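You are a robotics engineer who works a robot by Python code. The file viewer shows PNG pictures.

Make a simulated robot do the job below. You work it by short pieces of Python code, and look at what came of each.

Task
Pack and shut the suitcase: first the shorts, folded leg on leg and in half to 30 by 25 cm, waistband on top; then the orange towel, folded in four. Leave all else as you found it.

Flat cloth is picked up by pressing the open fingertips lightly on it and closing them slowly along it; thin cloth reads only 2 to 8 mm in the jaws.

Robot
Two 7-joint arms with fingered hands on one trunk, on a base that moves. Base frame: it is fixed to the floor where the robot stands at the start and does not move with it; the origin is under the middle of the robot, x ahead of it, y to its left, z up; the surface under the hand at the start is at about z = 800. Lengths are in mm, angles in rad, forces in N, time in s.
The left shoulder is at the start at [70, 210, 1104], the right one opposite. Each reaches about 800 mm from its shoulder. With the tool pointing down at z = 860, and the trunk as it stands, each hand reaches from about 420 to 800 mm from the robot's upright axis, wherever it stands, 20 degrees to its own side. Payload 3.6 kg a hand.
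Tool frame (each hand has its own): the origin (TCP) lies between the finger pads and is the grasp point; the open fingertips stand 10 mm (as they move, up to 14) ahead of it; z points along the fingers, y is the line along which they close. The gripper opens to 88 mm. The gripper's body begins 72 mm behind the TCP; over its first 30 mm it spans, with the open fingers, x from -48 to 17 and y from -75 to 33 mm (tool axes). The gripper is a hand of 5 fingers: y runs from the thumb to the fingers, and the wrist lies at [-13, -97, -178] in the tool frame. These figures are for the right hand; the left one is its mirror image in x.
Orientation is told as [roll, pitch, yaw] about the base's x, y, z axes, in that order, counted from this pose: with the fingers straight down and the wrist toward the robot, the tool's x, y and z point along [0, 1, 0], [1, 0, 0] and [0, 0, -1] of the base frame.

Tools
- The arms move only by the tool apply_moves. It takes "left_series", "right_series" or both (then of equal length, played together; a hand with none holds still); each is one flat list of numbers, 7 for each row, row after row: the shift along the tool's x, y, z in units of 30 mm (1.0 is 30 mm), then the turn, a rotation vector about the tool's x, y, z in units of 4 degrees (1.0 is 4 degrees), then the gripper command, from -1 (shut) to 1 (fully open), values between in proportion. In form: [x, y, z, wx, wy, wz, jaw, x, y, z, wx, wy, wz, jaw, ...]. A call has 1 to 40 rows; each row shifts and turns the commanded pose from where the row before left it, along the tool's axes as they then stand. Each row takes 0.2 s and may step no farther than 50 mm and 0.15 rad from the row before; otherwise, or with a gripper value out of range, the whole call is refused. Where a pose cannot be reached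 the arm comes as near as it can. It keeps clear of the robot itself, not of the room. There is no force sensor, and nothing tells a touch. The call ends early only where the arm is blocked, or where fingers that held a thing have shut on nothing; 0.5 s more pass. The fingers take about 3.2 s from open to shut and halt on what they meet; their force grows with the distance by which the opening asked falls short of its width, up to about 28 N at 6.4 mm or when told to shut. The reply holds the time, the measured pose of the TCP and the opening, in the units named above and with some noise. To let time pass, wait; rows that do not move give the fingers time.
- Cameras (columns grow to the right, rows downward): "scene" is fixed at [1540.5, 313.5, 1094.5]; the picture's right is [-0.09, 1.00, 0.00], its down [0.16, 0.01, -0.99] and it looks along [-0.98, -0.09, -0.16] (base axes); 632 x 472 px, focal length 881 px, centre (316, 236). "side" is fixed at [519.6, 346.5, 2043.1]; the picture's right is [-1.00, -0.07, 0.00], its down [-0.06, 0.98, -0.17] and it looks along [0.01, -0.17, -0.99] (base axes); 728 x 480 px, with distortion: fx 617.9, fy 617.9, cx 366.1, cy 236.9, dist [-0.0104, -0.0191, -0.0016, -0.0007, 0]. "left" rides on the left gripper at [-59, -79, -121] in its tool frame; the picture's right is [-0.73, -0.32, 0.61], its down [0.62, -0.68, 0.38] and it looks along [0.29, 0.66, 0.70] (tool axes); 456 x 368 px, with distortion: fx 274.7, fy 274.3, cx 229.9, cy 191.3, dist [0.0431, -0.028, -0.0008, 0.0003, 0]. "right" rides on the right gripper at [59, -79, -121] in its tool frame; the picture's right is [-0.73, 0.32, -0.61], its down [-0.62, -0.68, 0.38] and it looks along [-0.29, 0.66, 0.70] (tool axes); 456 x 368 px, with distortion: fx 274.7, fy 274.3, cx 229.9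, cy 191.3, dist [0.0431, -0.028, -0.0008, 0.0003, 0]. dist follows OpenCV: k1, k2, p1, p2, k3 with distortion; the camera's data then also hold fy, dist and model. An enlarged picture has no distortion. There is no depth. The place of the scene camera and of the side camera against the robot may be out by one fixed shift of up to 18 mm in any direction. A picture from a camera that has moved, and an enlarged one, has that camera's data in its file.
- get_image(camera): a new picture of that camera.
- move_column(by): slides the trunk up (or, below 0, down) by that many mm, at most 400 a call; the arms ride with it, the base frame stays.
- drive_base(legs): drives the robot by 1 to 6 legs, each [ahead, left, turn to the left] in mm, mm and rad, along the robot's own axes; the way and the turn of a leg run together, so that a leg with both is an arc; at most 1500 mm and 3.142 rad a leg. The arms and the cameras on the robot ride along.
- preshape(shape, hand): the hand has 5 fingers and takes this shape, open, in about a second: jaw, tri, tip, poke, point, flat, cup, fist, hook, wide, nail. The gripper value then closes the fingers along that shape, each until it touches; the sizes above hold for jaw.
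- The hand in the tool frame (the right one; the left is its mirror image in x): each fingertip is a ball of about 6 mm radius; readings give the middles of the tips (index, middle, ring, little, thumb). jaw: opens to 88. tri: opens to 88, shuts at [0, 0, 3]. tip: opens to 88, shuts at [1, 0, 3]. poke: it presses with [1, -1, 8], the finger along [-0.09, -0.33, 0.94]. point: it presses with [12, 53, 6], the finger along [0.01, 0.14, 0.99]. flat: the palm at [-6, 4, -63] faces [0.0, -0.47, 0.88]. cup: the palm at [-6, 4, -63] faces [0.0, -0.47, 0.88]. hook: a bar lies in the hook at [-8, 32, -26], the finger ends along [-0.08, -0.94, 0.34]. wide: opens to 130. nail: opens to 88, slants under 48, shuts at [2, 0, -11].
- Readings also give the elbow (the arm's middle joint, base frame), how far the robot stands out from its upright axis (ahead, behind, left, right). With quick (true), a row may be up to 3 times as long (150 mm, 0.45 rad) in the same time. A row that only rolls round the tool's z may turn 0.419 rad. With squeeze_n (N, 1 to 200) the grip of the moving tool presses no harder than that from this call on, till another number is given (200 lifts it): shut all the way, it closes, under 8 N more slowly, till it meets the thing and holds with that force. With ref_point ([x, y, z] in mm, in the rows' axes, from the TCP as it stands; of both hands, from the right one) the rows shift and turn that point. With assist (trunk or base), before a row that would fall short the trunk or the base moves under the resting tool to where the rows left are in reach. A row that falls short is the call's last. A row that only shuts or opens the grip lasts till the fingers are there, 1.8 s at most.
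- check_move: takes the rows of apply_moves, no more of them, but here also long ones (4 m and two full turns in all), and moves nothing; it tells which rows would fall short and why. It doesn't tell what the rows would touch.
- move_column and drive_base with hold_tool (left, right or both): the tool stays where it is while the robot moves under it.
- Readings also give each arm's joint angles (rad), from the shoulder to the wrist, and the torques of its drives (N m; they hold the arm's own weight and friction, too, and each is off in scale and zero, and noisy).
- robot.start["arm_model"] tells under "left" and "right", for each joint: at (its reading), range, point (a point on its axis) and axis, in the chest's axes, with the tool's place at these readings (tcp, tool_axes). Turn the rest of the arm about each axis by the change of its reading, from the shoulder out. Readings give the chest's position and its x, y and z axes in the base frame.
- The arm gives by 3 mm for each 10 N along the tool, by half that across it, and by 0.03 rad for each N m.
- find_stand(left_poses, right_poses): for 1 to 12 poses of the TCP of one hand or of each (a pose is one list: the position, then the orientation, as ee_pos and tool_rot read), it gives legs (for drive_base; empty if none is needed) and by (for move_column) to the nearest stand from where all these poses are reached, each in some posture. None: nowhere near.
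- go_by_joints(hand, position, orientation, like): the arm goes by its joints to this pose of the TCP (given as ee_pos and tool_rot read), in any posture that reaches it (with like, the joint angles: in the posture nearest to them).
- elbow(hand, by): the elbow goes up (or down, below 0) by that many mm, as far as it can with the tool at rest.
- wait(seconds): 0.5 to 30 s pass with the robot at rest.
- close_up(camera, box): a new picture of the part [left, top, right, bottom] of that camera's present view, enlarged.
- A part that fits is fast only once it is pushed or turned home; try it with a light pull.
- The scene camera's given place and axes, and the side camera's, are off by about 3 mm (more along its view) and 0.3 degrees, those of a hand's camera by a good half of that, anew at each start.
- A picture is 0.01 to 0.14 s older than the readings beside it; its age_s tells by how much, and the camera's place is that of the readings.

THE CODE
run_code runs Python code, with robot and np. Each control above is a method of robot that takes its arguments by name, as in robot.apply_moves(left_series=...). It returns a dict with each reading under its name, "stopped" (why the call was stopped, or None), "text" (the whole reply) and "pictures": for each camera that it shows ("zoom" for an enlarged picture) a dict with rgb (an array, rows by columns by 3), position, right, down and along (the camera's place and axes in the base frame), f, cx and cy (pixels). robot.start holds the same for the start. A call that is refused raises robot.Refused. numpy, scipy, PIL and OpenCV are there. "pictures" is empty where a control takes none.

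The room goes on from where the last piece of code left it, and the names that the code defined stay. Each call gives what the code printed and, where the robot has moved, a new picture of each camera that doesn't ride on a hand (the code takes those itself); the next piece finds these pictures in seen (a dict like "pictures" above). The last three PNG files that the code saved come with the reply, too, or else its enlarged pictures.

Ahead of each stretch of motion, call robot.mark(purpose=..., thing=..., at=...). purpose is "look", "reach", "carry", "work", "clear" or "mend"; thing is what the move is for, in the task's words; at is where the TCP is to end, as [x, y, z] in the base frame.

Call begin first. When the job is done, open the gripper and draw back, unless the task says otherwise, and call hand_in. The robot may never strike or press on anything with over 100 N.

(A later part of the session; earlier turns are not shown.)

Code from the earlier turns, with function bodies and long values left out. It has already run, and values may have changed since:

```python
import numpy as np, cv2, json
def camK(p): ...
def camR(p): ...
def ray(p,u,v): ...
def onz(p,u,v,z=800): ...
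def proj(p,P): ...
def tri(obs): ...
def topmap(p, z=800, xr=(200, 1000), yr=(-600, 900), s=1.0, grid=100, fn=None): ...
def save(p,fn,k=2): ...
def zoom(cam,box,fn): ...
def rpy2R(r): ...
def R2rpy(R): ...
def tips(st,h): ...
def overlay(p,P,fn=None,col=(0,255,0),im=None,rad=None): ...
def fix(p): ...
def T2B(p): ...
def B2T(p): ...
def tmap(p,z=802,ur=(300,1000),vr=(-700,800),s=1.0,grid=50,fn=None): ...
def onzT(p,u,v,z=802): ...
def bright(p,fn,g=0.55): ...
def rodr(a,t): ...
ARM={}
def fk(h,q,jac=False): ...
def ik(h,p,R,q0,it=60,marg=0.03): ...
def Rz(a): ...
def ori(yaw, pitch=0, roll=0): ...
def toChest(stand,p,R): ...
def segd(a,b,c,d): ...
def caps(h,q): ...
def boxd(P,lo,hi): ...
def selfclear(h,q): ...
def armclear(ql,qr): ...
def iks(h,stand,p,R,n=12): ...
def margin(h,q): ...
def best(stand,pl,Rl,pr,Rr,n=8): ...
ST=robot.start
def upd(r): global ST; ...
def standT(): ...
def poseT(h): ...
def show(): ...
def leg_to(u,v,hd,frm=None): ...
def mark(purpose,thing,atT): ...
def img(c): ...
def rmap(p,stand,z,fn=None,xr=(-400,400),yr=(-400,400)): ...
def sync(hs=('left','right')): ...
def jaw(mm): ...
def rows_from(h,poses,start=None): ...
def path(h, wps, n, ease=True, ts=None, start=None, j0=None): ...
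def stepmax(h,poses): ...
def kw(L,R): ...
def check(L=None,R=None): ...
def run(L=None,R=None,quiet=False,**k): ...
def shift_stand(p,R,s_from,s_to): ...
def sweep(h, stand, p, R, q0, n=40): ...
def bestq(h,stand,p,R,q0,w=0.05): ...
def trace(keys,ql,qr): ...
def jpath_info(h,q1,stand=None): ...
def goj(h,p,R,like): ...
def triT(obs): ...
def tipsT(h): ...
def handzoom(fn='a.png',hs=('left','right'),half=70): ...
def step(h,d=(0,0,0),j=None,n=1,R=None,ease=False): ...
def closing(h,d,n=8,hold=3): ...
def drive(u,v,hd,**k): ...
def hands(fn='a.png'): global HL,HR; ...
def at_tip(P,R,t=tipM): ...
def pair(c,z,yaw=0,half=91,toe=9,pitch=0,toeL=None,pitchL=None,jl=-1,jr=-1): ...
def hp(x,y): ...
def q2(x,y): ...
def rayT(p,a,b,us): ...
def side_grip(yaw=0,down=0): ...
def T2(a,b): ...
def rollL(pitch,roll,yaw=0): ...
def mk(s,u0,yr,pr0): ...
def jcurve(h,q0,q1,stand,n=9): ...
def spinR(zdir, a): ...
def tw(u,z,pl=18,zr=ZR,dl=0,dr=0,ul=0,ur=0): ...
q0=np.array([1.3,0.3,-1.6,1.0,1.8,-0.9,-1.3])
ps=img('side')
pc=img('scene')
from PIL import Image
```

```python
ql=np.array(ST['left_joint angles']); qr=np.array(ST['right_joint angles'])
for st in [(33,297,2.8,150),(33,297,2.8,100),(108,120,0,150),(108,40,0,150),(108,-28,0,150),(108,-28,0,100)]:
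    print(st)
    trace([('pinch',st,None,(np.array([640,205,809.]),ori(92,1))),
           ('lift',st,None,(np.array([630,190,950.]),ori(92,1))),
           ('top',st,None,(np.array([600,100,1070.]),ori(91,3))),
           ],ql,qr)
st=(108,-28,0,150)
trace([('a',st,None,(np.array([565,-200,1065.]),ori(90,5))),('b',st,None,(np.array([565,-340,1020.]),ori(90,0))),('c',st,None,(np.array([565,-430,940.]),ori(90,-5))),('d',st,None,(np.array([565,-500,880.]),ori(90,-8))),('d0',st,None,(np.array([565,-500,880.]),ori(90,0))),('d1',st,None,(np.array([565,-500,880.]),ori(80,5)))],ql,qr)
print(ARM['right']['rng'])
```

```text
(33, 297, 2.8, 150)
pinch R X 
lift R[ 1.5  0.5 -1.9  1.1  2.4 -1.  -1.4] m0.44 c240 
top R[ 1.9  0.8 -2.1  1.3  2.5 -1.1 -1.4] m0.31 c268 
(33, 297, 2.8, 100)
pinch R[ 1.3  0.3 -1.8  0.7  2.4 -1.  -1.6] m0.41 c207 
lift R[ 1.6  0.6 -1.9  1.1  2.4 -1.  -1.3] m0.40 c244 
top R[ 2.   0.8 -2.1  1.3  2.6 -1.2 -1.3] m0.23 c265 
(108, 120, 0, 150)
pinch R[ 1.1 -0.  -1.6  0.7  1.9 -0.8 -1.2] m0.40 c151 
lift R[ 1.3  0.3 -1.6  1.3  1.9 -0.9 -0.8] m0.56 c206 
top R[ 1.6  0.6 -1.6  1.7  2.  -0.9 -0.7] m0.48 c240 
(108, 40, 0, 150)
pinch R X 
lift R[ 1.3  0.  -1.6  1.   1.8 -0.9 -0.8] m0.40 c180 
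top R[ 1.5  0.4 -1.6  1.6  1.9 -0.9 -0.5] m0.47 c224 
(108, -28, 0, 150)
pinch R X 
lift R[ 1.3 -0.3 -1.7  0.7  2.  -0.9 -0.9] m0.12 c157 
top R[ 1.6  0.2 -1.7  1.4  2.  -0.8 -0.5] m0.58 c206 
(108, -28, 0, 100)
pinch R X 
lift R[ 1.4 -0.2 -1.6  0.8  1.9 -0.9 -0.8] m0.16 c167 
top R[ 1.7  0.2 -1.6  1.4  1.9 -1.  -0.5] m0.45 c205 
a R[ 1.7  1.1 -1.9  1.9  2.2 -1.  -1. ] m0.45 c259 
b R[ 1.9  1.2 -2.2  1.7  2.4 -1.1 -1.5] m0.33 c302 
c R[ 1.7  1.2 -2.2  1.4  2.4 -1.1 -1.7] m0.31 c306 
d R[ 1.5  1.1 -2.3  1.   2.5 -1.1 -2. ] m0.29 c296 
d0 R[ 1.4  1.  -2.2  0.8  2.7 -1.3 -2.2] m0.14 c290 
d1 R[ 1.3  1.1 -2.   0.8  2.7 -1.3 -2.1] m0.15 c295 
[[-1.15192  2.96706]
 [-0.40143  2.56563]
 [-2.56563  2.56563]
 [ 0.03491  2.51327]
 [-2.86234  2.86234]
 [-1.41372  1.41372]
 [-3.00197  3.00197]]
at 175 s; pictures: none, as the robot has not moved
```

```python
import time
def mm(st,p,R):
    q=bestq('right',st,np.array(p,float),R,qr)
    return -1 if q is None else round(float(margin('right',q).min()),2)
t0=time.time()
for st in [(108,60,0,100),(108,60,0,60),(108,30,0,80),(108,30,0,40),(108,0,0,60),(108,0,0,20),(105,40,5,60),(100,60,-6,80)]:
    print(st,[mm(st,p,R) for p,R in [((640,205,809),ori(92,1)),((600,60,1070),ori(91,3)),((565,-200,1065),ori(90,3)),((565,-340,1020),ori(90,0)),((565,-430,940),ori(90,-5)),((565,-500,880),ori(90,-8))]],round(time.time()-t0,1))
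```

```text
(108, 60, 0, 100) [0.27, 0.56, 0.28, 0.09, 0.07, -1] 0.1
(108, 60, 0, 60) [0.34, 0.49, 0.22, 0.02, 0.02, -1] 0.3
(108, 30, 0, 80) [0.17, 0.55, 0.31, 0.11, 0.11, 0.07] 0.4
(108, 30, 0, 40) [0.24, 0.48, 0.25, 0.04, 0.04, 0.02] 0.4
(108, 0, 0, 60) [0.01, 0.53, 0.34, 0.13, 0.11, 0.12] 0.5
(108, 0, 0, 20) [0.12, 0.46, 0.28, 0.06, 0.04, 0.05] 0.6
(105, 40, 5, 60) [0.42, 0.52, 0.21, -1, 0.0, 0.02] 0.7
(100, 60, -6, 80) [-1, 0.47, 0.26, 0.08, 0.03, -1] 0.8
at 175 s; pictures: none, as the robot has not moved
```

```python
pz=zoom('side',[200,165,460,455],'z.png')
tmap(pz,z=808,ur=(520,780),vr=(-100,500),s=2.2,grid=50,fn='t.png')
HRp=img('right'); bright(HRp,'r.png',1.0) if False else Image.fromarray(HRp['rgb']).resize((912,736),Image.LANCZOS).save('r.png')
```

```text
at 175 s; pictures: z.png, t.png, r.png
```

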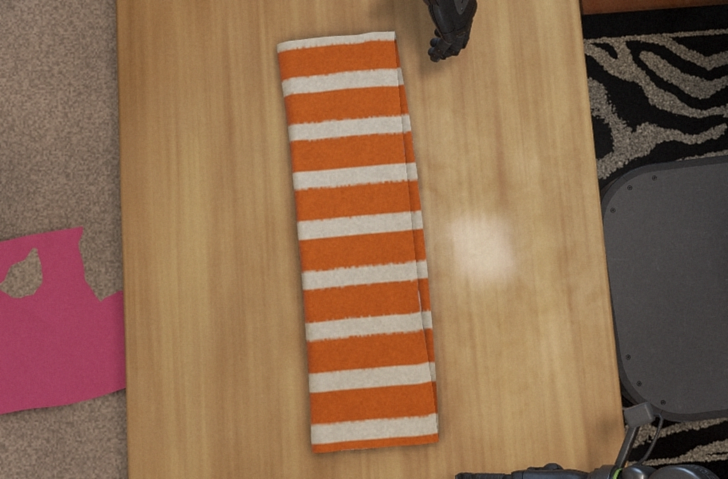

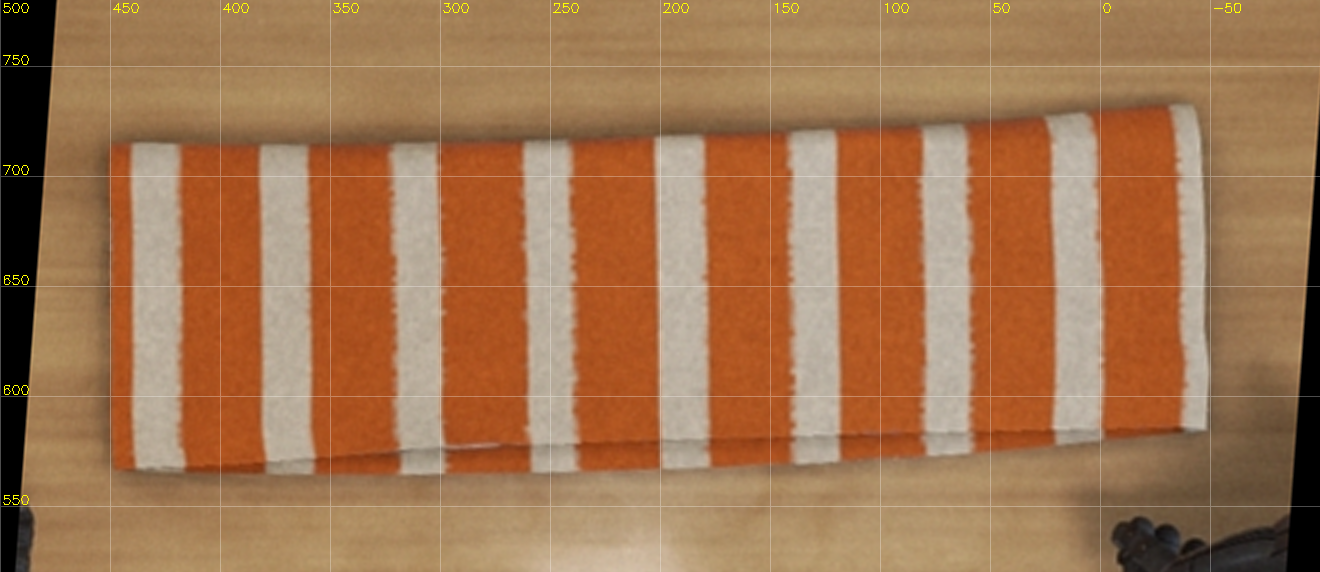

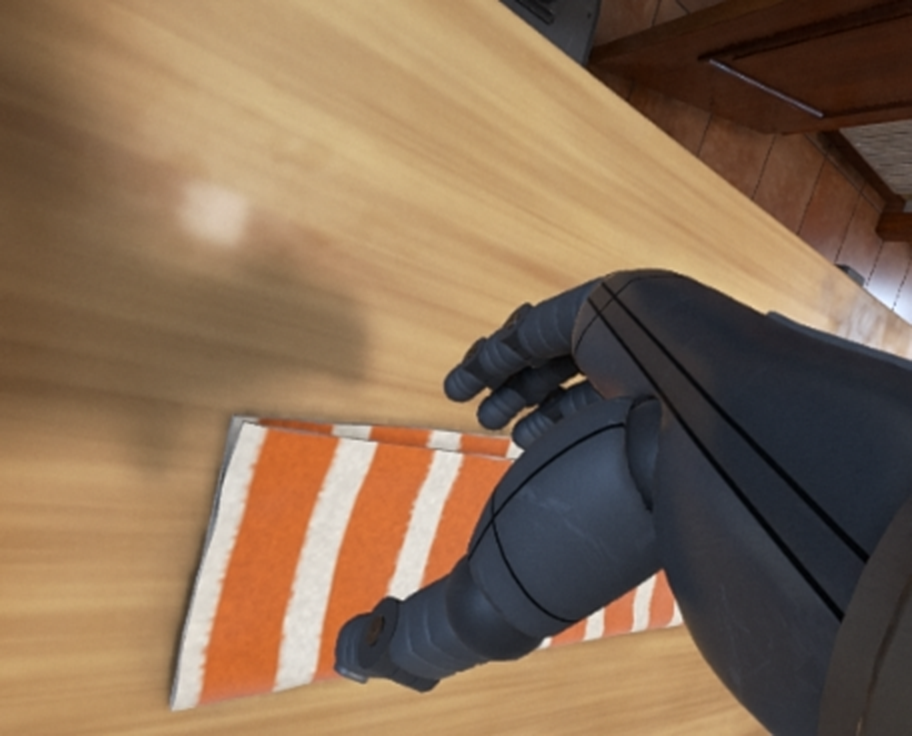

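```python
mark('reach','orange towel (middle, for the second fold)',(642,205,810))
upd(robot.move_column(by=-50)); sync(); show()
Rr=path('right',[(np.array([600,100,895.]),ori(112,-6,-8),0.85),(np.array([642,205,838.]),ori(92,1),1.0)],13)
c=check(None,Rr)
```

```text
t 176.5 stand [ 33.4 297.4   2.8  99.8] stopped None
left [506.7 471.1 891.6] rpy [  0.3 -24.9  -0.3] open 68.8 q [ 1.09  0.93 -1.8   2.23 -0.18 -1.27  1.73] el [ 266.  750. 1103.]
right [557.3 -27.3 894. ] rpy [-20.4  31.5 144.2] open 68.5 q [ 1.53  1.18 -1.89  1.64  1.8  -1.02 -2.32] el [ 269. -174. 1188.]
right 13 max step [29.662  0.119]
every row is in reach
right fingertips at the last pose, as now bent (base frame): [[595.0, 329.0, 836.0], [611.0, 332.0, 836.0], [624.0, 335.0, 838.0], [636.0, 335.0, 851.0], [616.0, 250.0, 836.0]]
at 177 s; pictures: scene, side
```

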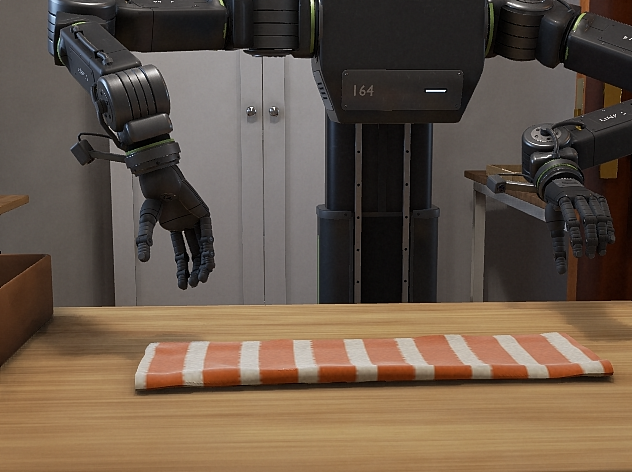

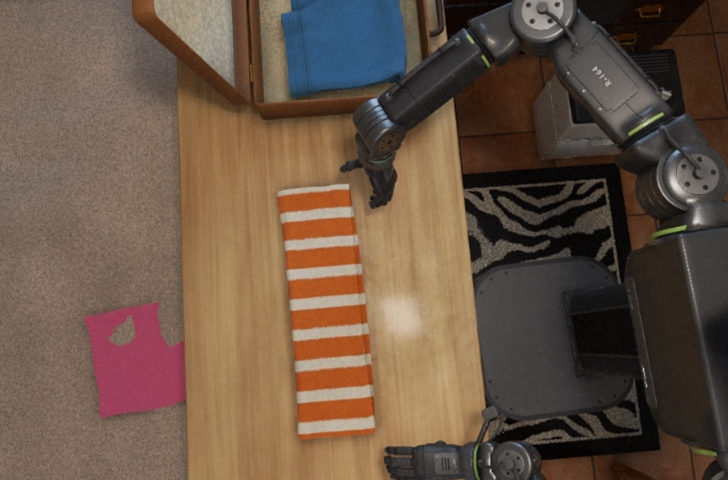

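```python
Rr=path('right',[(np.array([606,105,885.]),ori(112,-8,-6),0.85),(np.array([642,205,832.]),ori(92,1),1.0)],12)
print(stepmax('right',Rr))
run(None,Rr)
print(tipsT('right'))
HRp=img('right'); Image.fromarray(HRp['rgb']).resize((912,736),Image.LANCZOS).save('r.png')
tmap(HRp,z=808,ur=(520,780),vr=(0,400),s=2.5,grid=50,fn='t.png')
```

```text
(np.float64(30.865792876871282), np.float64(0.12675378190768774))
right off [-0.1 -0.5  0.9] [0.1 0.  0.2]
t 180.4 stand [ 33.4 297.4   2.8  99.3] stopped None
left [506.8 471.8 891.2] rpy [  0.2 -24.9  -0.3] open 68.8 q [ 1.09  0.93 -1.8   2.23 -0.18 -1.28  1.73] el [ 265.  750. 1103.]
right [641.9 204.5 832.9] rpy [ 0.  -1.1 92.2] open 85.5 q [ 1.29  0.39 -1.76  0.77  2.33 -1.02 -1.51] el [ 400.   15. 1115.]
[[634.5 253.9 831.6]
 [648.9 254.4 831. ]
 [662.7 256.1 833.9]
 [676.4 254.  849.9]
 [643.7 155.1 831.3]]
at 180 s; pictures: scene, side, r.png, t.png
```

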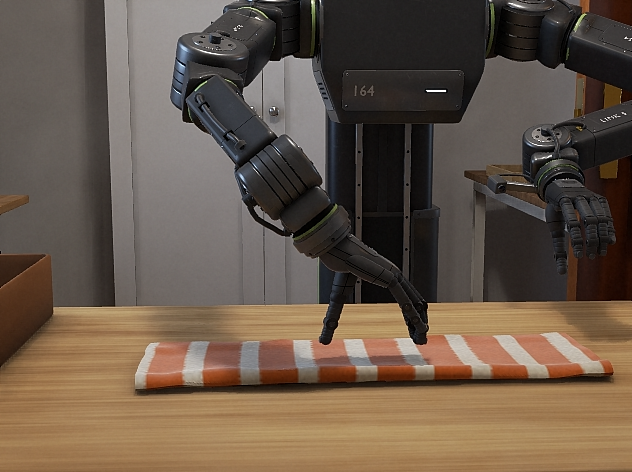

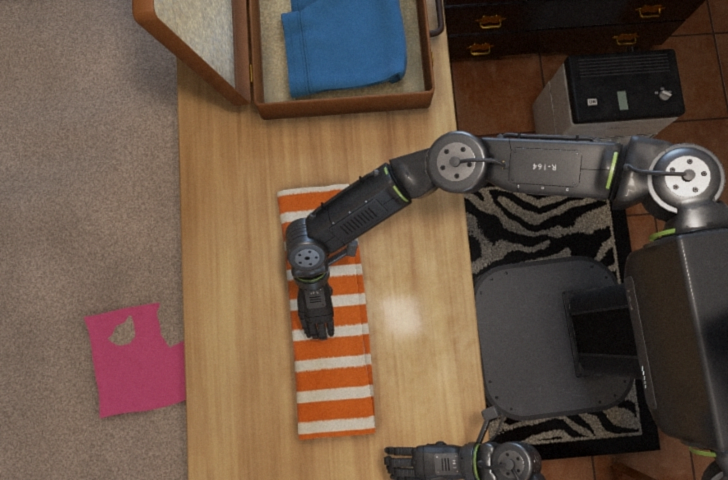

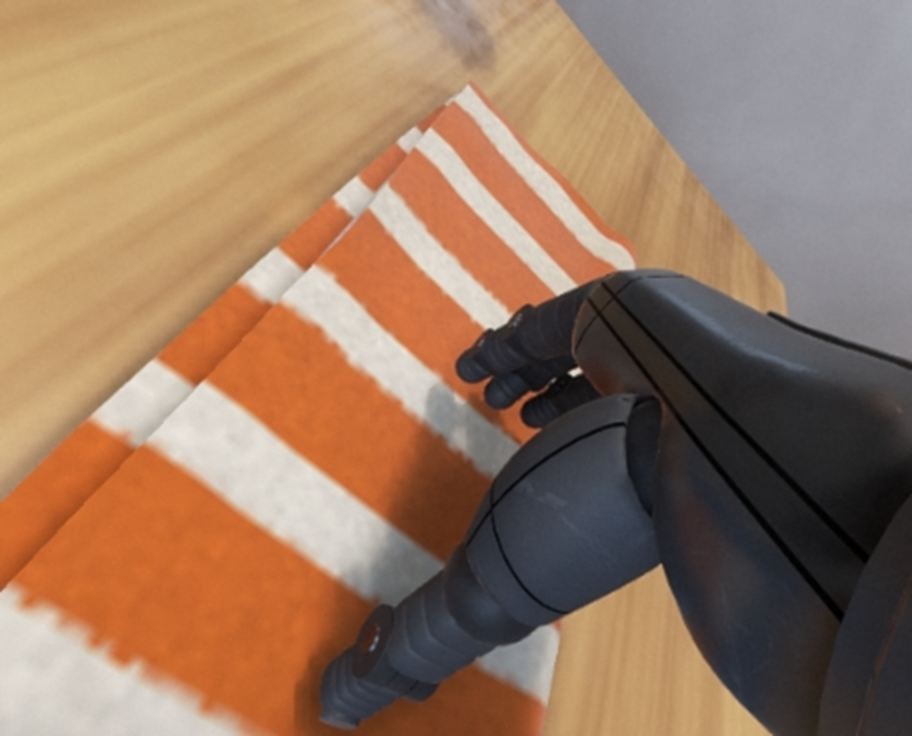

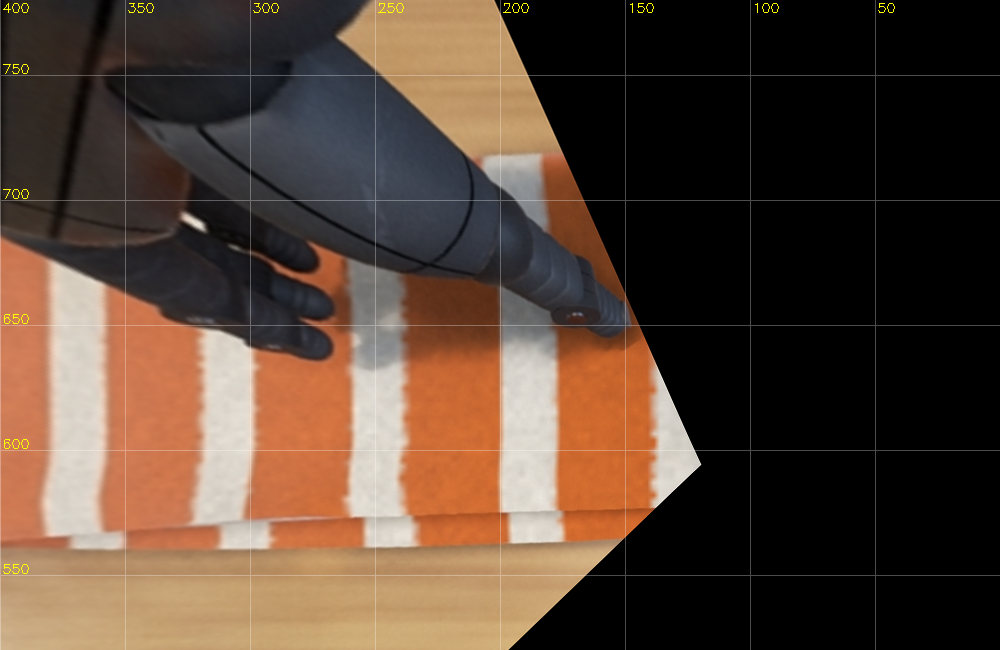

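```python
Rr=path('right',[(np.array([642,205,811.]),ori(92,1),1.0)],4)
run(None,Rr)
print(tipsT('right')); print(np.round(ST['right_joint torques'],1))
HRp=img('right'); Image.fromarray(HRp['rgb']).resize((912,736),Image.LANCZOS).save('r.png')
p=zoom('scene',[280,290,470,400],'z.png')
```

```text
right off [ 0.6 -0.5  2.9] [0.1 0.  0.2]
t 181.8 stand [ 33.4 297.4   2.8  99.4] stopped None
left [506.3 472.1 891.3] rpy [  0.2 -24.9  -0.3] open 68.8 q [ 1.09  0.93 -1.8   2.23 -0.18 -1.27  1.73] el [ 266.  750. 1103.]
right [642.6 204.5 813.9] rpy [ 0.  -1.1 92.2] open 85.5 q [ 1.24  0.34 -1.73  0.66  2.33 -1.03 -1.57] el [ 398.   31. 1101.]
[[635.2 253.9 812.6]
 [649.6 254.4 812. ]
 [663.4 256.1 814.9]
 [677.1 254.  830.9]
 [644.4 155.1 812.3]]
[17.2 -0.1  2.1  0.1 -0.2  0.2 -0.2]
at 182 s; pictures: scene, side, r.png, z.png
```

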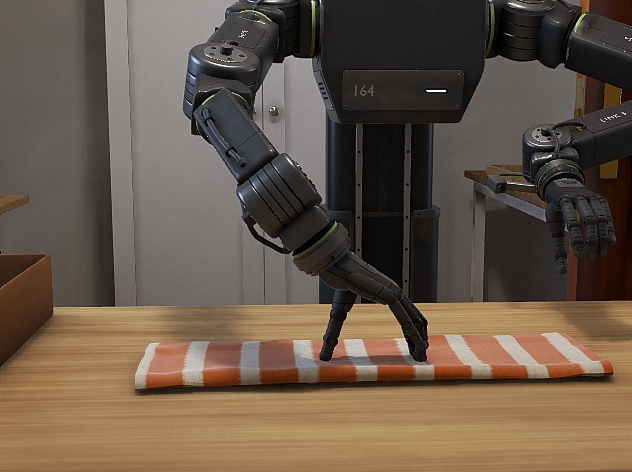

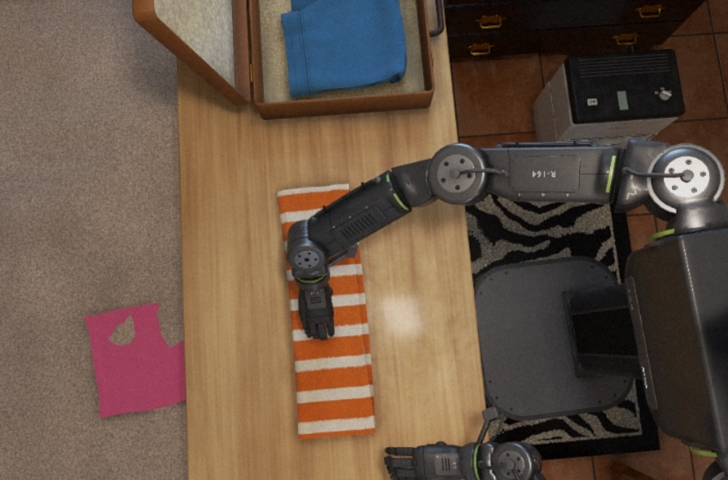

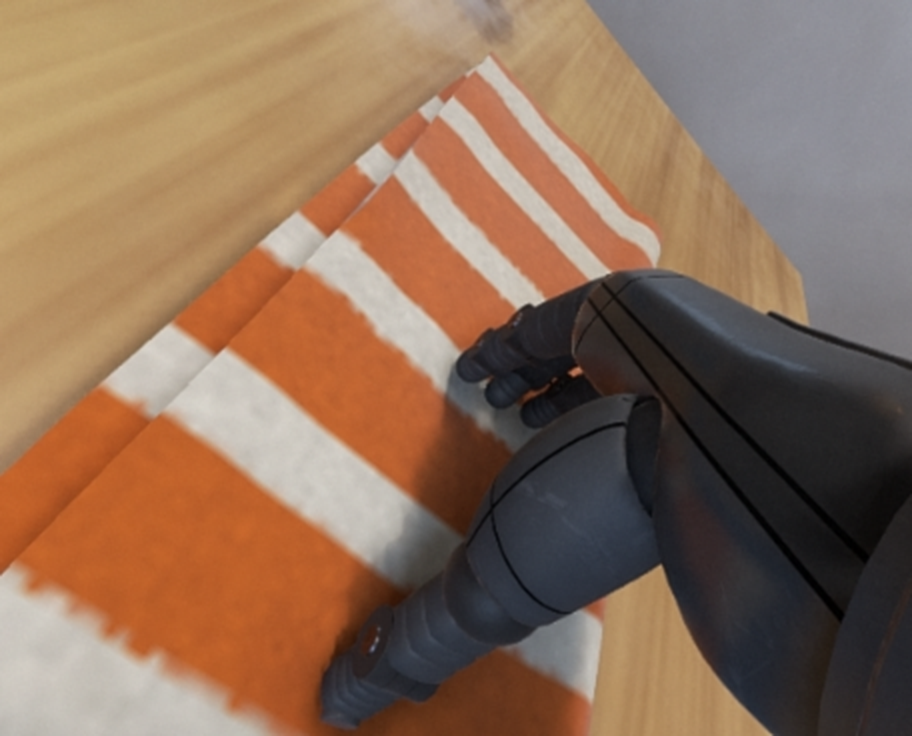

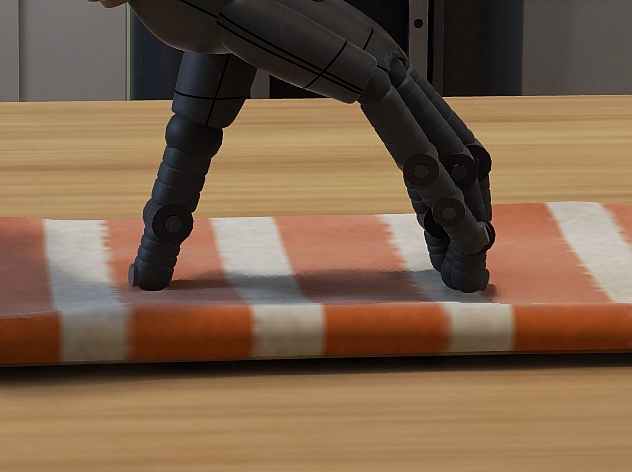

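```python
mark('work','orange towel (pinch its middle line)',(642,205,810))
Rr=step('right',(0,0,-1.2),j=0.95,n=1)
p,R=Rr[-1][0],Rr[-1][1]
Rr+=[(p,R,float(j)) for j in np.linspace(0.95,jaw(45),10)[1:]]
run(None,Rr)
print(tipsT('right'))
HRp=img('right'); Image.fromarray(HRp['rgb']).resize((912,736),Image.LANCZOS).save('r.png')
p=zoom('scene',[280,290,470,400],'z.png')
```

```text
right off [0.7 1.2 3.8] [ 0.3 -0.1  0.3]
t 186.4 stand [ 33.4 297.5   2.8  99.4] stopped None
left [506.3 472.8 891.5] rpy [  0.2 -24.9  -0.3] open 68.8 q [ 1.09  0.93 -1.8   2.23 -0.18 -1.27  1.73] el [ 265.  750. 1103.]
right [642.7 206.2 813.6] rpy [-0.1 -1.3 92.3] open 24.2 q [ 1.24  0.34 -1.73  0.65  2.33 -1.04 -1.58] el [ 398.   32. 1101.]
[[637.  224.3 811. ]
 [650.6 225.3 812. ]
 [665.6 225.2 814. ]
 [678.6 225.1 823.7]
 [642.6 199.8 815.1]]
at 187 s; pictures: scene, side, r.png, z.png
```

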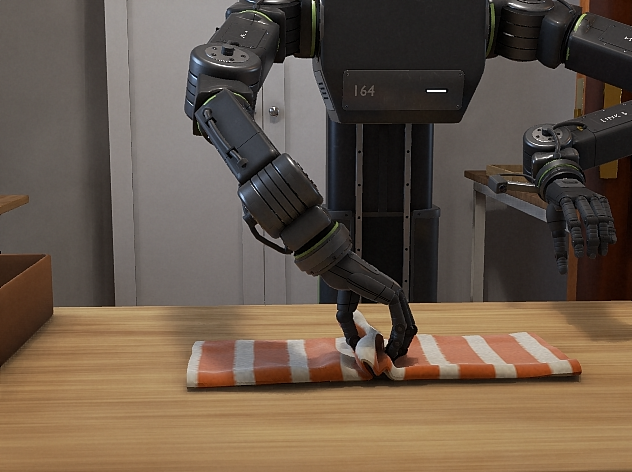

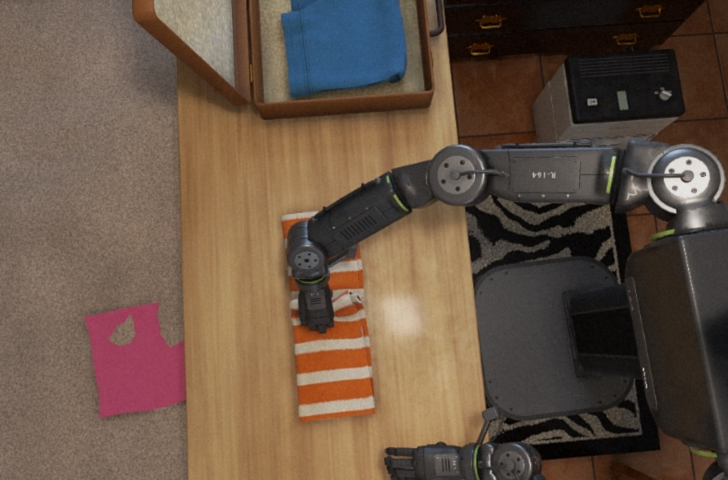

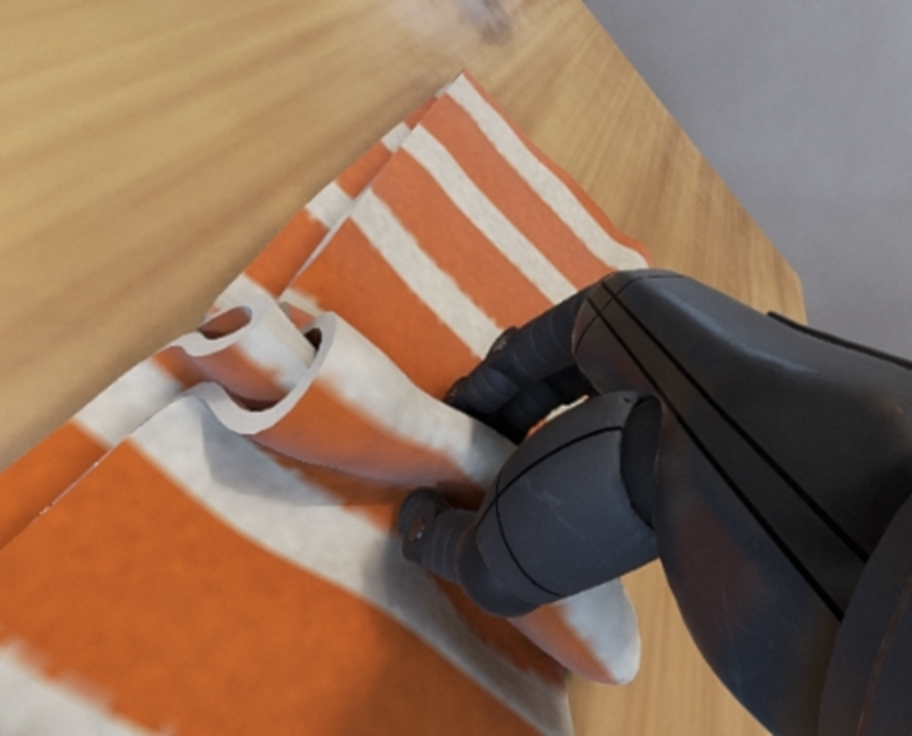

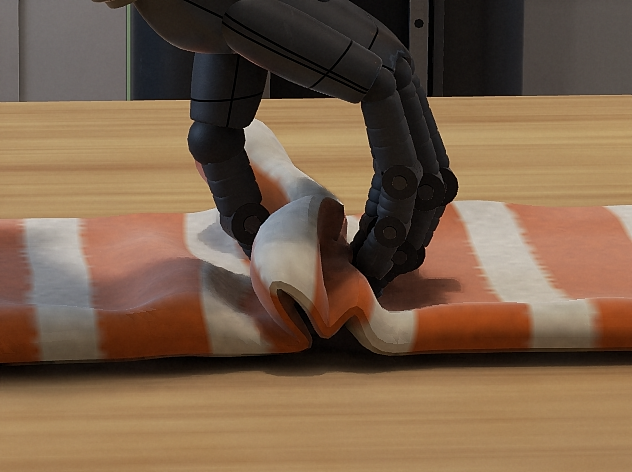

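```python
ps=seen['side']
for (x,y) in [(282,215),(302,421),(375,413)]: print(np.round(onzT(ps,x,y,806),1))
Rr=closing('right',(0,0,1.0),n=4,hold=2)
run(None,Rr)
mark('carry','orange towel (lift it so that it hangs folded in four)',(505,210,1065))
Rr=path('right',[(np.array([640,206,900.]),ori(92,1),-1),(np.array([625,207,1000.]),ori(92,1),-1),(np.array([590,208,1050.]),ori(92.5,2),-1)],14)
c=check(None,Rr)
```

```text
[724.6   7.1 806. ]
[706.2 416.8 806. ]
[564.2 412.  806. ]
right off [0.1 0.6 4. ] [ 0.3 -0.1  0.3]
t 190.5 stand [ 33.3 297.4   2.8  99.4] stopped None
left [506.  472.5 891.6] rpy [  0.2 -24.9  -0.3] open 68.8 q [ 1.09  0.93 -1.8   2.23 -0.18 -1.27  1.73] el [ 265.  750. 1103.]
right [642.1 205.6 814.8] rpy [-0.1 -1.3 92.3] open 7.2 q [ 1.24  0.34 -1.73  0.66  2.33 -1.04 -1.58] el [ 398.   32. 1101.]
right 14 max step [23.349  0.006]
every row is in reach
right fingertips at the last pose, as now bent (base frame): [[550.0, 295.0, 1048.0], [564.0, 298.0, 1048.0], [579.0, 297.0, 1050.0], [591.0, 298.0, 1061.0], [557.0, 277.0, 1049.0]]
at 190 s; pictures: scene, side
```

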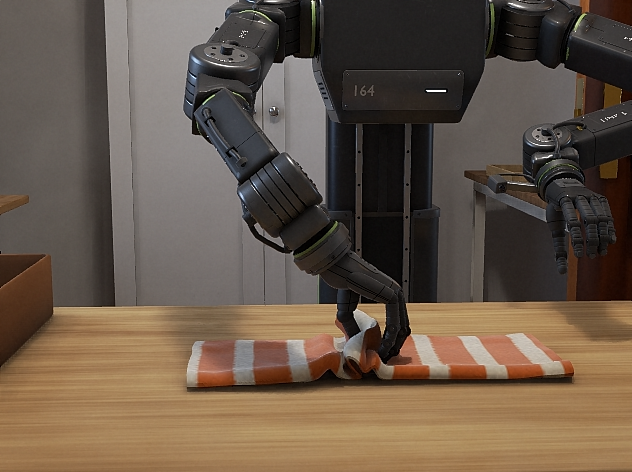

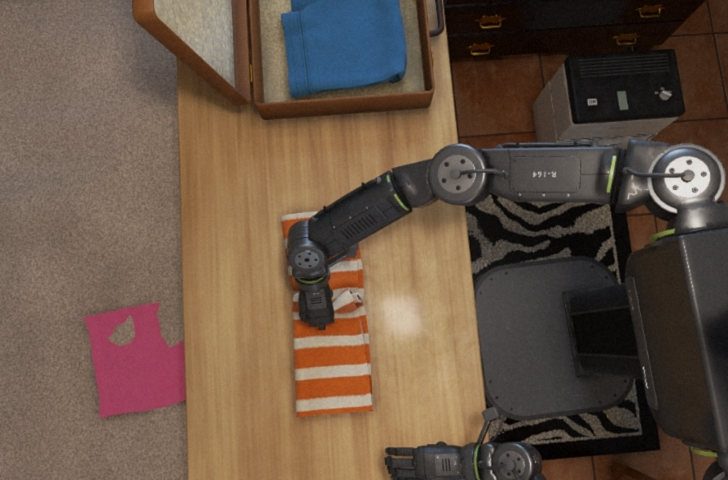

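```python
Rr=path('right',[(np.array([640,207,900.]),ori(92,1),-1),(np.array([622,208,1000.]),ori(92,1),-1),(np.array([570,212,1048.]),ori(92.5,2),-1),(np.array([497,218,1060.]),ori(92.8,3),-1)],18)
c=check(None,Rr)
if 'fall short' not in c['text']:
    run(None,Rr)
    p=zoom('scene',[230,60,480,380],'z.png')
    hands('a.png')
```

```text
right 18 max step [24.863  0.006]
every row is in reach
right fingertips at the last pose, as now bent (base frame): [[456.0, 292.0, 1058.0], [471.0, 295.0, 1058.0], [485.0, 294.0, 1060.0], [497.0, 295.0, 1071.0], [464.0, 274.0, 1059.0]]
right off [ 0.3 -1.9  1. ] [-0.1 -0.  -0.1]
t 194.6 stand [ 33.4 297.4   2.8 100.5] stopped None
left [506.6 471.9 891.3] rpy [  0.3 -24.9  -0.3] open 68.8 q [ 1.09  0.93 -1.8   2.23 -0.18 -1.27  1.73] el [ 265.  750. 1104.]
right [ 497.3  216.1 1061. ] rpy [ 0.  -2.9 92.7] open 2.5 q [ 1.83  0.9  -1.82  1.88  2.18 -0.93 -0.79] el [ 333. -120. 1252.]
at 195 s; pictures: scene, side, z.png, a.png
```

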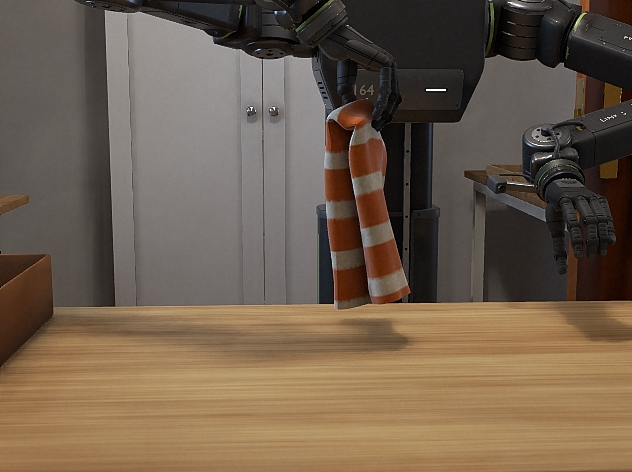

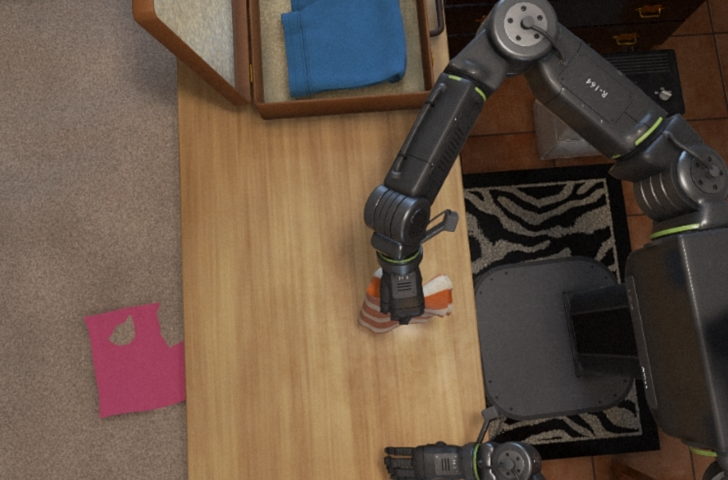

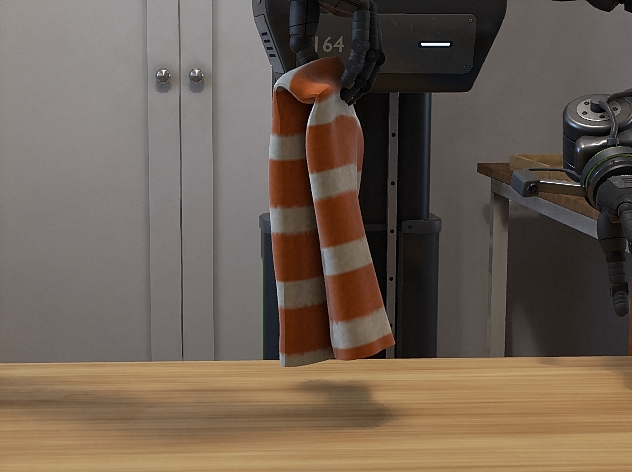

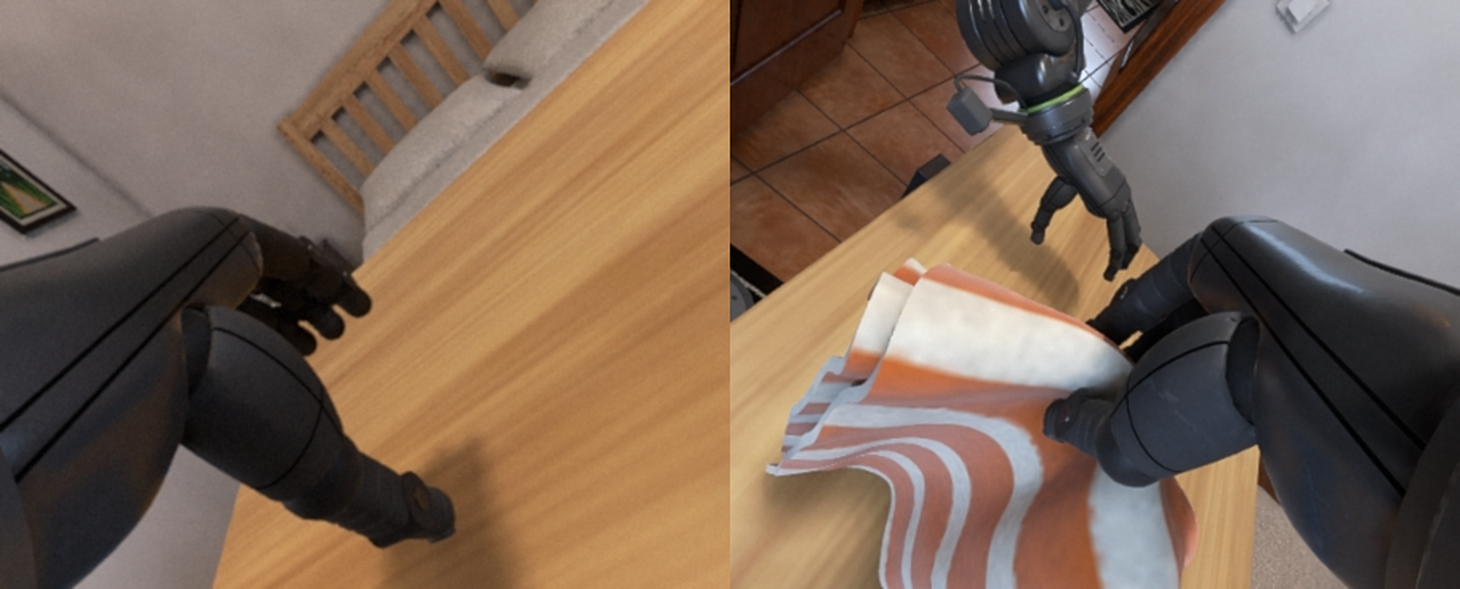

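```python
p=zoom('side',[335,240,475,350],'z.png')
p2=zoom('scene',[300,80,440,200],'z2.png')
print(tipsT('right'))
ps=seen['side']; pc=seen['scene']
print(np.round(triT([(ps,360,322),(pc,372,303)]),1) if True else '')
```

```text
[[ 492.4  226.1 1057.6]
 [ 508.7  224.6 1058.3]
 [ 520.   221.7 1059.8]
 [ 532.6  220.  1071.9]
 [ 497.   206.1 1058.9]]
Traceback (most recent call last):
  File "code93", line 5, in <module>
    print(np.round(triT([(ps,360,322),(pc,372,303)]),1) if True else '')
          ~~~~~~~~^^^^^^^^^^^^^^^^^^^^^^^^^^^^^^^^^^^^^
ValueError: setting an array element with a sequence. The requested array has an inhomogeneous shape after 1 dimensions. The detected shape was (2,) + inhomogeneous part.
at 196 s; pictures: z.png, z2.png
```

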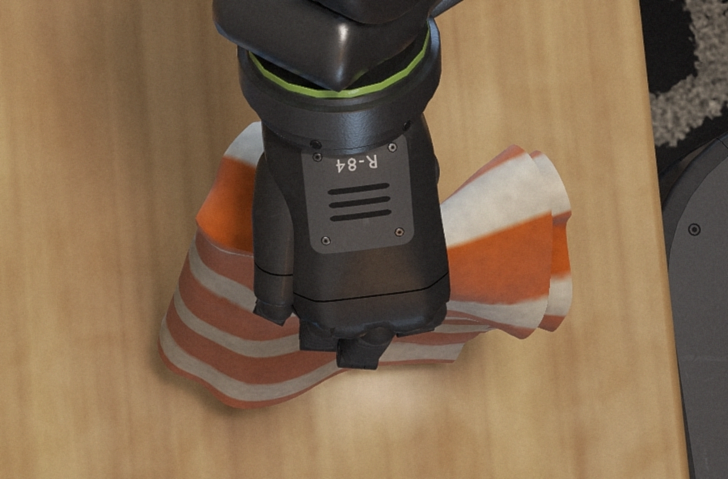

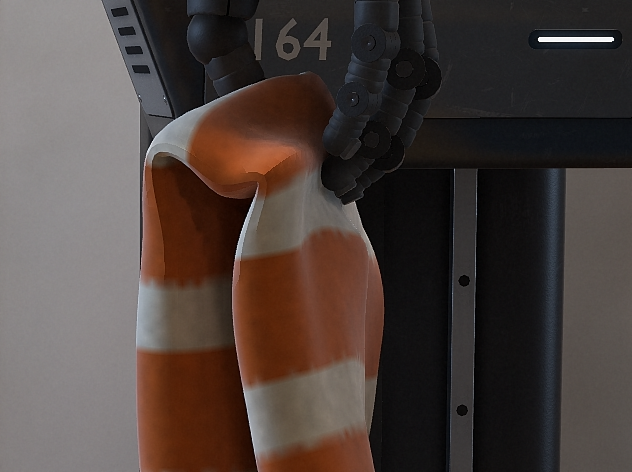

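```python
mark('carry','orange towel (to the suitcase)',(567,-130,1060))
drive(106,-26,0)
hands('a.png')
```

```text
t 198.8 stand [105.  -23.3   0.  100.5] stopped None
left [585.4 124.3 891.2] rpy [  0.3 -24.9  -3. ] open 68.8 q [ 1.09  0.93 -1.8   2.23 -0.18 -1.27  1.73] el [ 356.  414. 1104.]
right [ 564.2 -130.4 1060.6] rpy [ 0.1 -3.2 90.2] open 2.5 q [ 1.82  0.9  -1.82  1.88  2.19 -0.93 -0.8 ] el [ 384. -457. 1251.]
at 199 s; pictures: scene, side, a.png
```

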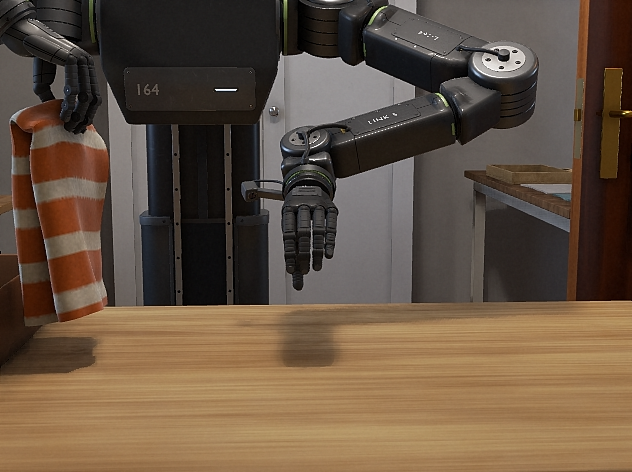

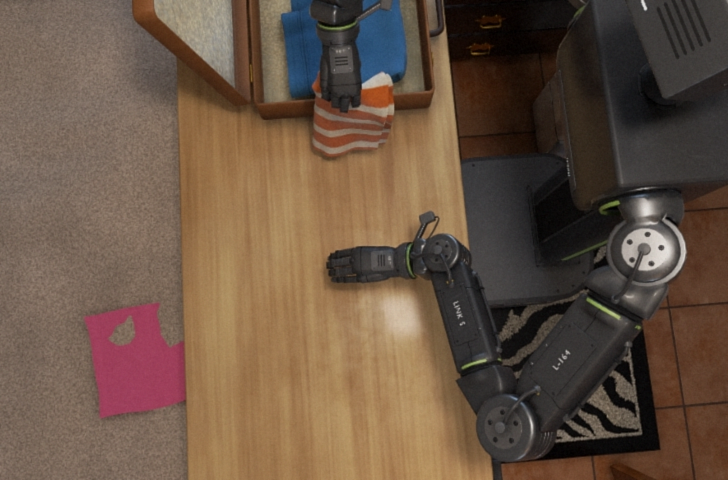

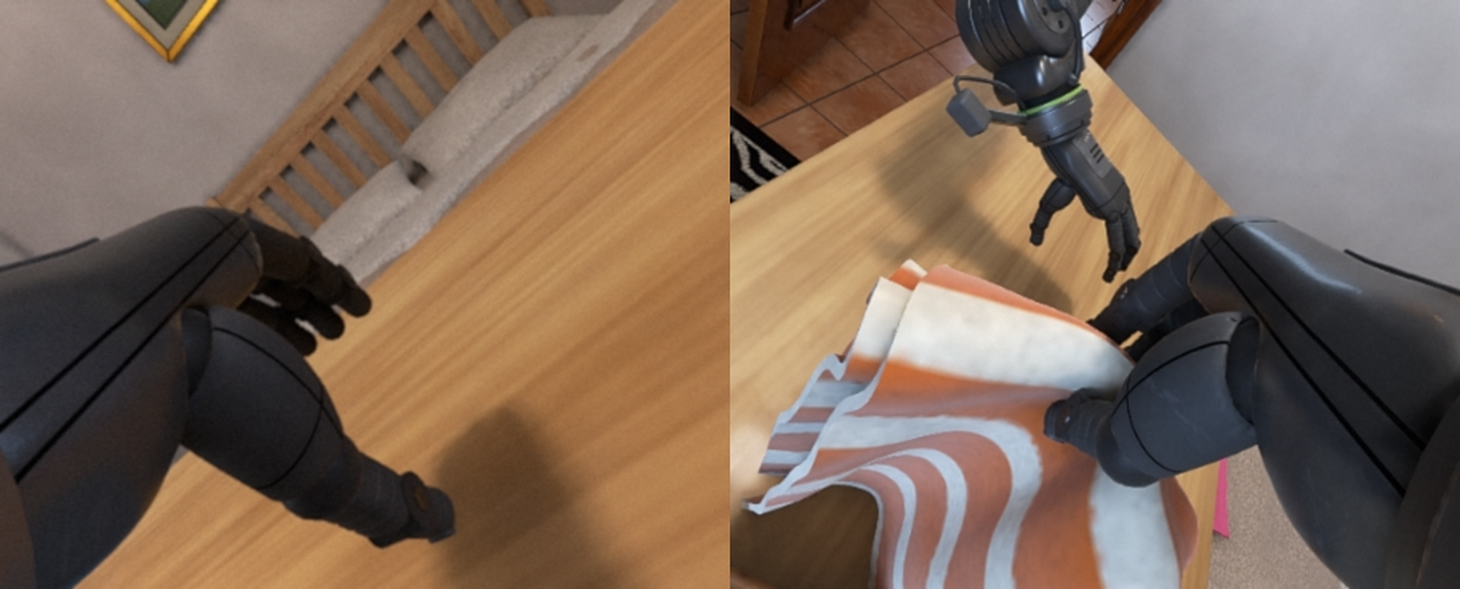

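```python
mark('carry','orange towel (lay it folded in four on the shorts)',(562,-485,882))
Rr=path('right',[(np.array([563,-205,1035.]),ori(90,3),-1),(np.array([562,-290,990.]),ori(90,0),-1),(np.array([562,-370,938.]),ori(90,-3),-1),(np.array([562,-435,903.]),ori(90,-5),-1),(np.array([562,-485,884.]),ori(90,-6),-1)],26)
c=check(None,Rr)
if 'fall short' not in c['text']:
    run(None,Rr)
    p=zoom('side',[230,0,460,150],'z.png')
    hands('a.png')
```

```text
right 26 max step [19.509  0.011]
every row is in reach
right fingertips at the last pose, as now bent (base frame): [[617.0, -394.0, 879.0], [634.0, -393.0, 879.0], [645.0, -395.0, 882.0], [657.0, -394.0, 894.0], [623.0, -412.0, 883.0]]
right off [-0.4  0.3 -0.3] [ 0.1 -0.2  0. ]
t 204.8 stand [105.1 -23.3   0.  101.8] stopped None
left [585.  124.4 891.4] rpy [  0.3 -24.9  -3. ] open 68.8 q [ 1.09  0.93 -1.8   2.22 -0.19 -1.27  1.73] el [ 356.  414. 1104.]
right [ 561.6 -484.7  883.7] rpy [-0.2  5.9 90. ] open 0.0 q [ 1.46  1.21 -1.91  1.16  2.29 -1.25 -1.86] el [ 306. -513. 1181.]
at 205 s; pictures: scene, side, z.png, a.png
```

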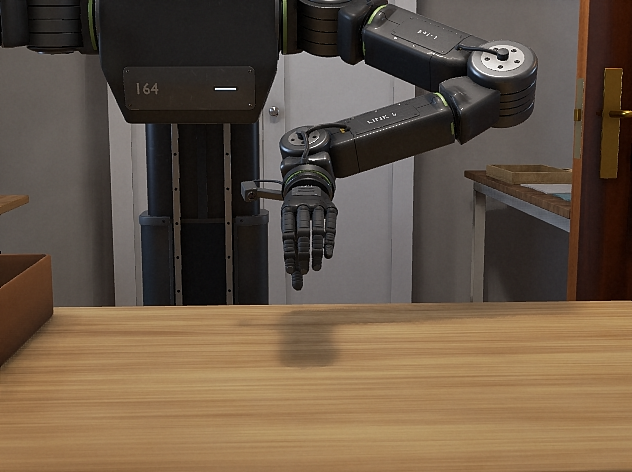

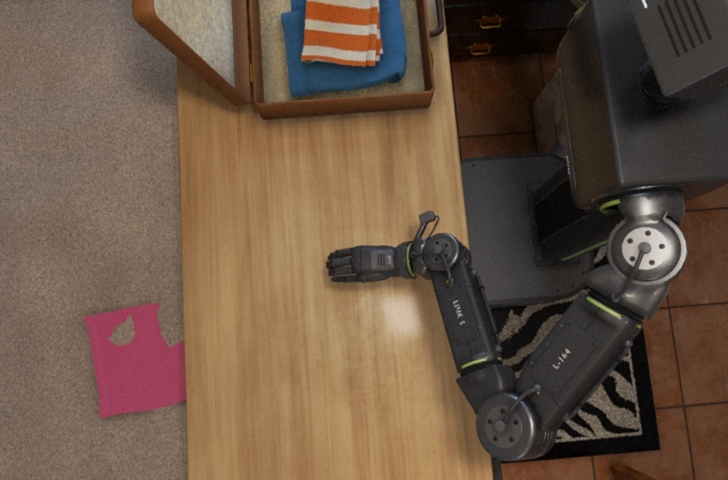

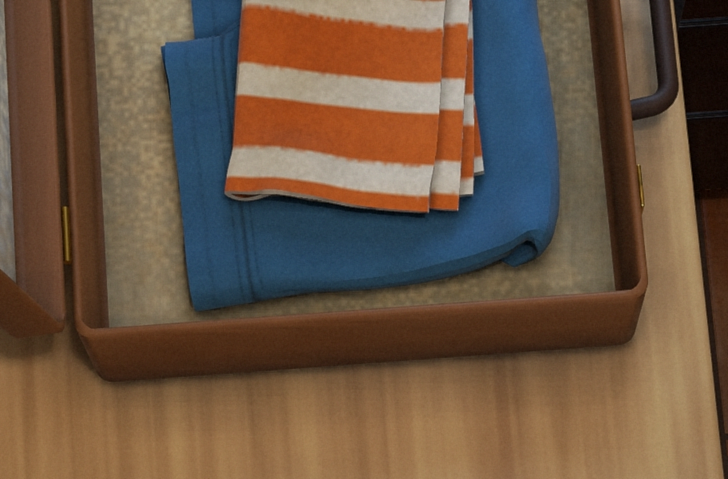

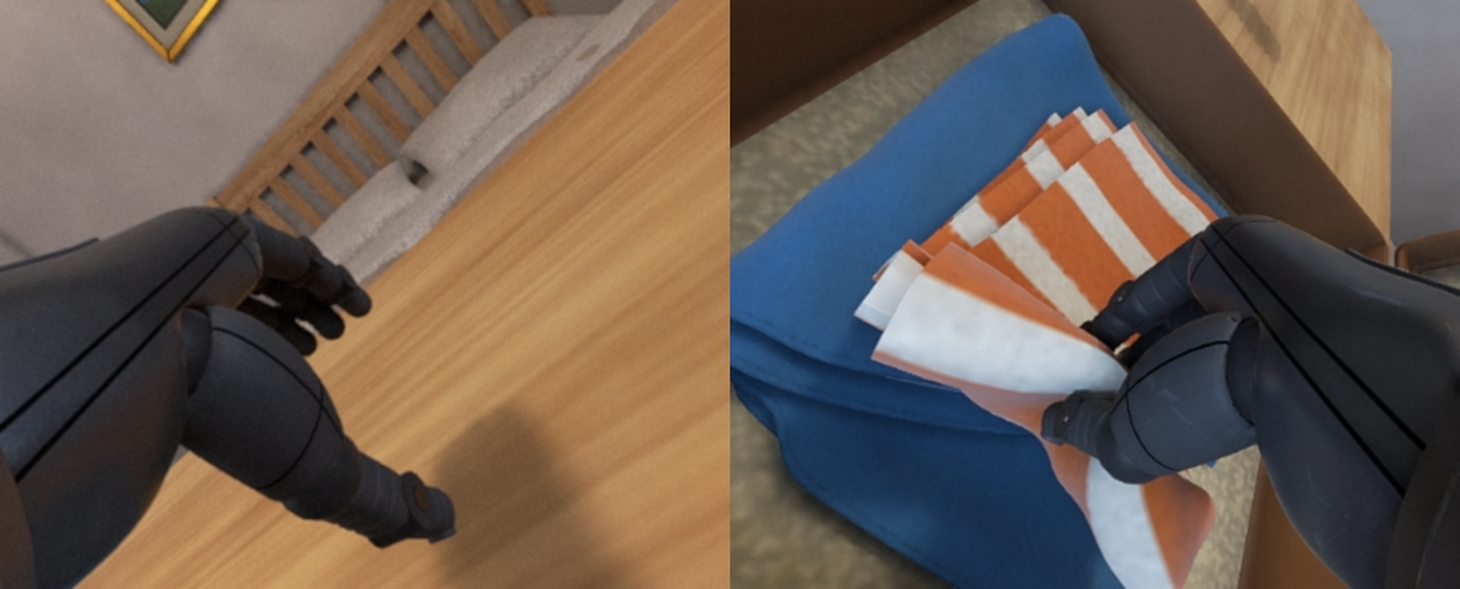

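```python
tmap(p,z=850,ur=(380,780),vr=(-450,-180),s=2.2,grid=50,fn='t.png')
mark('clear','orange towel (let go of the fold)',(560,-535,880))
wps=[(np.array([562,-487,880.]),ori(90,-6),jaw(14)),(np.array([561,-510,874.]),ori(90,-9),jaw(42)),(np.array([560,-535,876.]),ori(90,-12),jaw(60))]
Rr=path('right',wps,12,ease=False,ts=[0.25,0.65,1.0])
c=check(None,Rr)
```

```text
right 12 max step [6.469 0.012]
every row is in reach
right fingertips at the last pose, as now bent (base frame): [[621.0, -445.0, 870.0], [639.0, -444.0, 871.0], [650.0, -446.0, 874.0], [662.0, -444.0, 886.0], [628.0, -463.0, 876.0]]
at 205 s; pictures: scene, side, t.png
```

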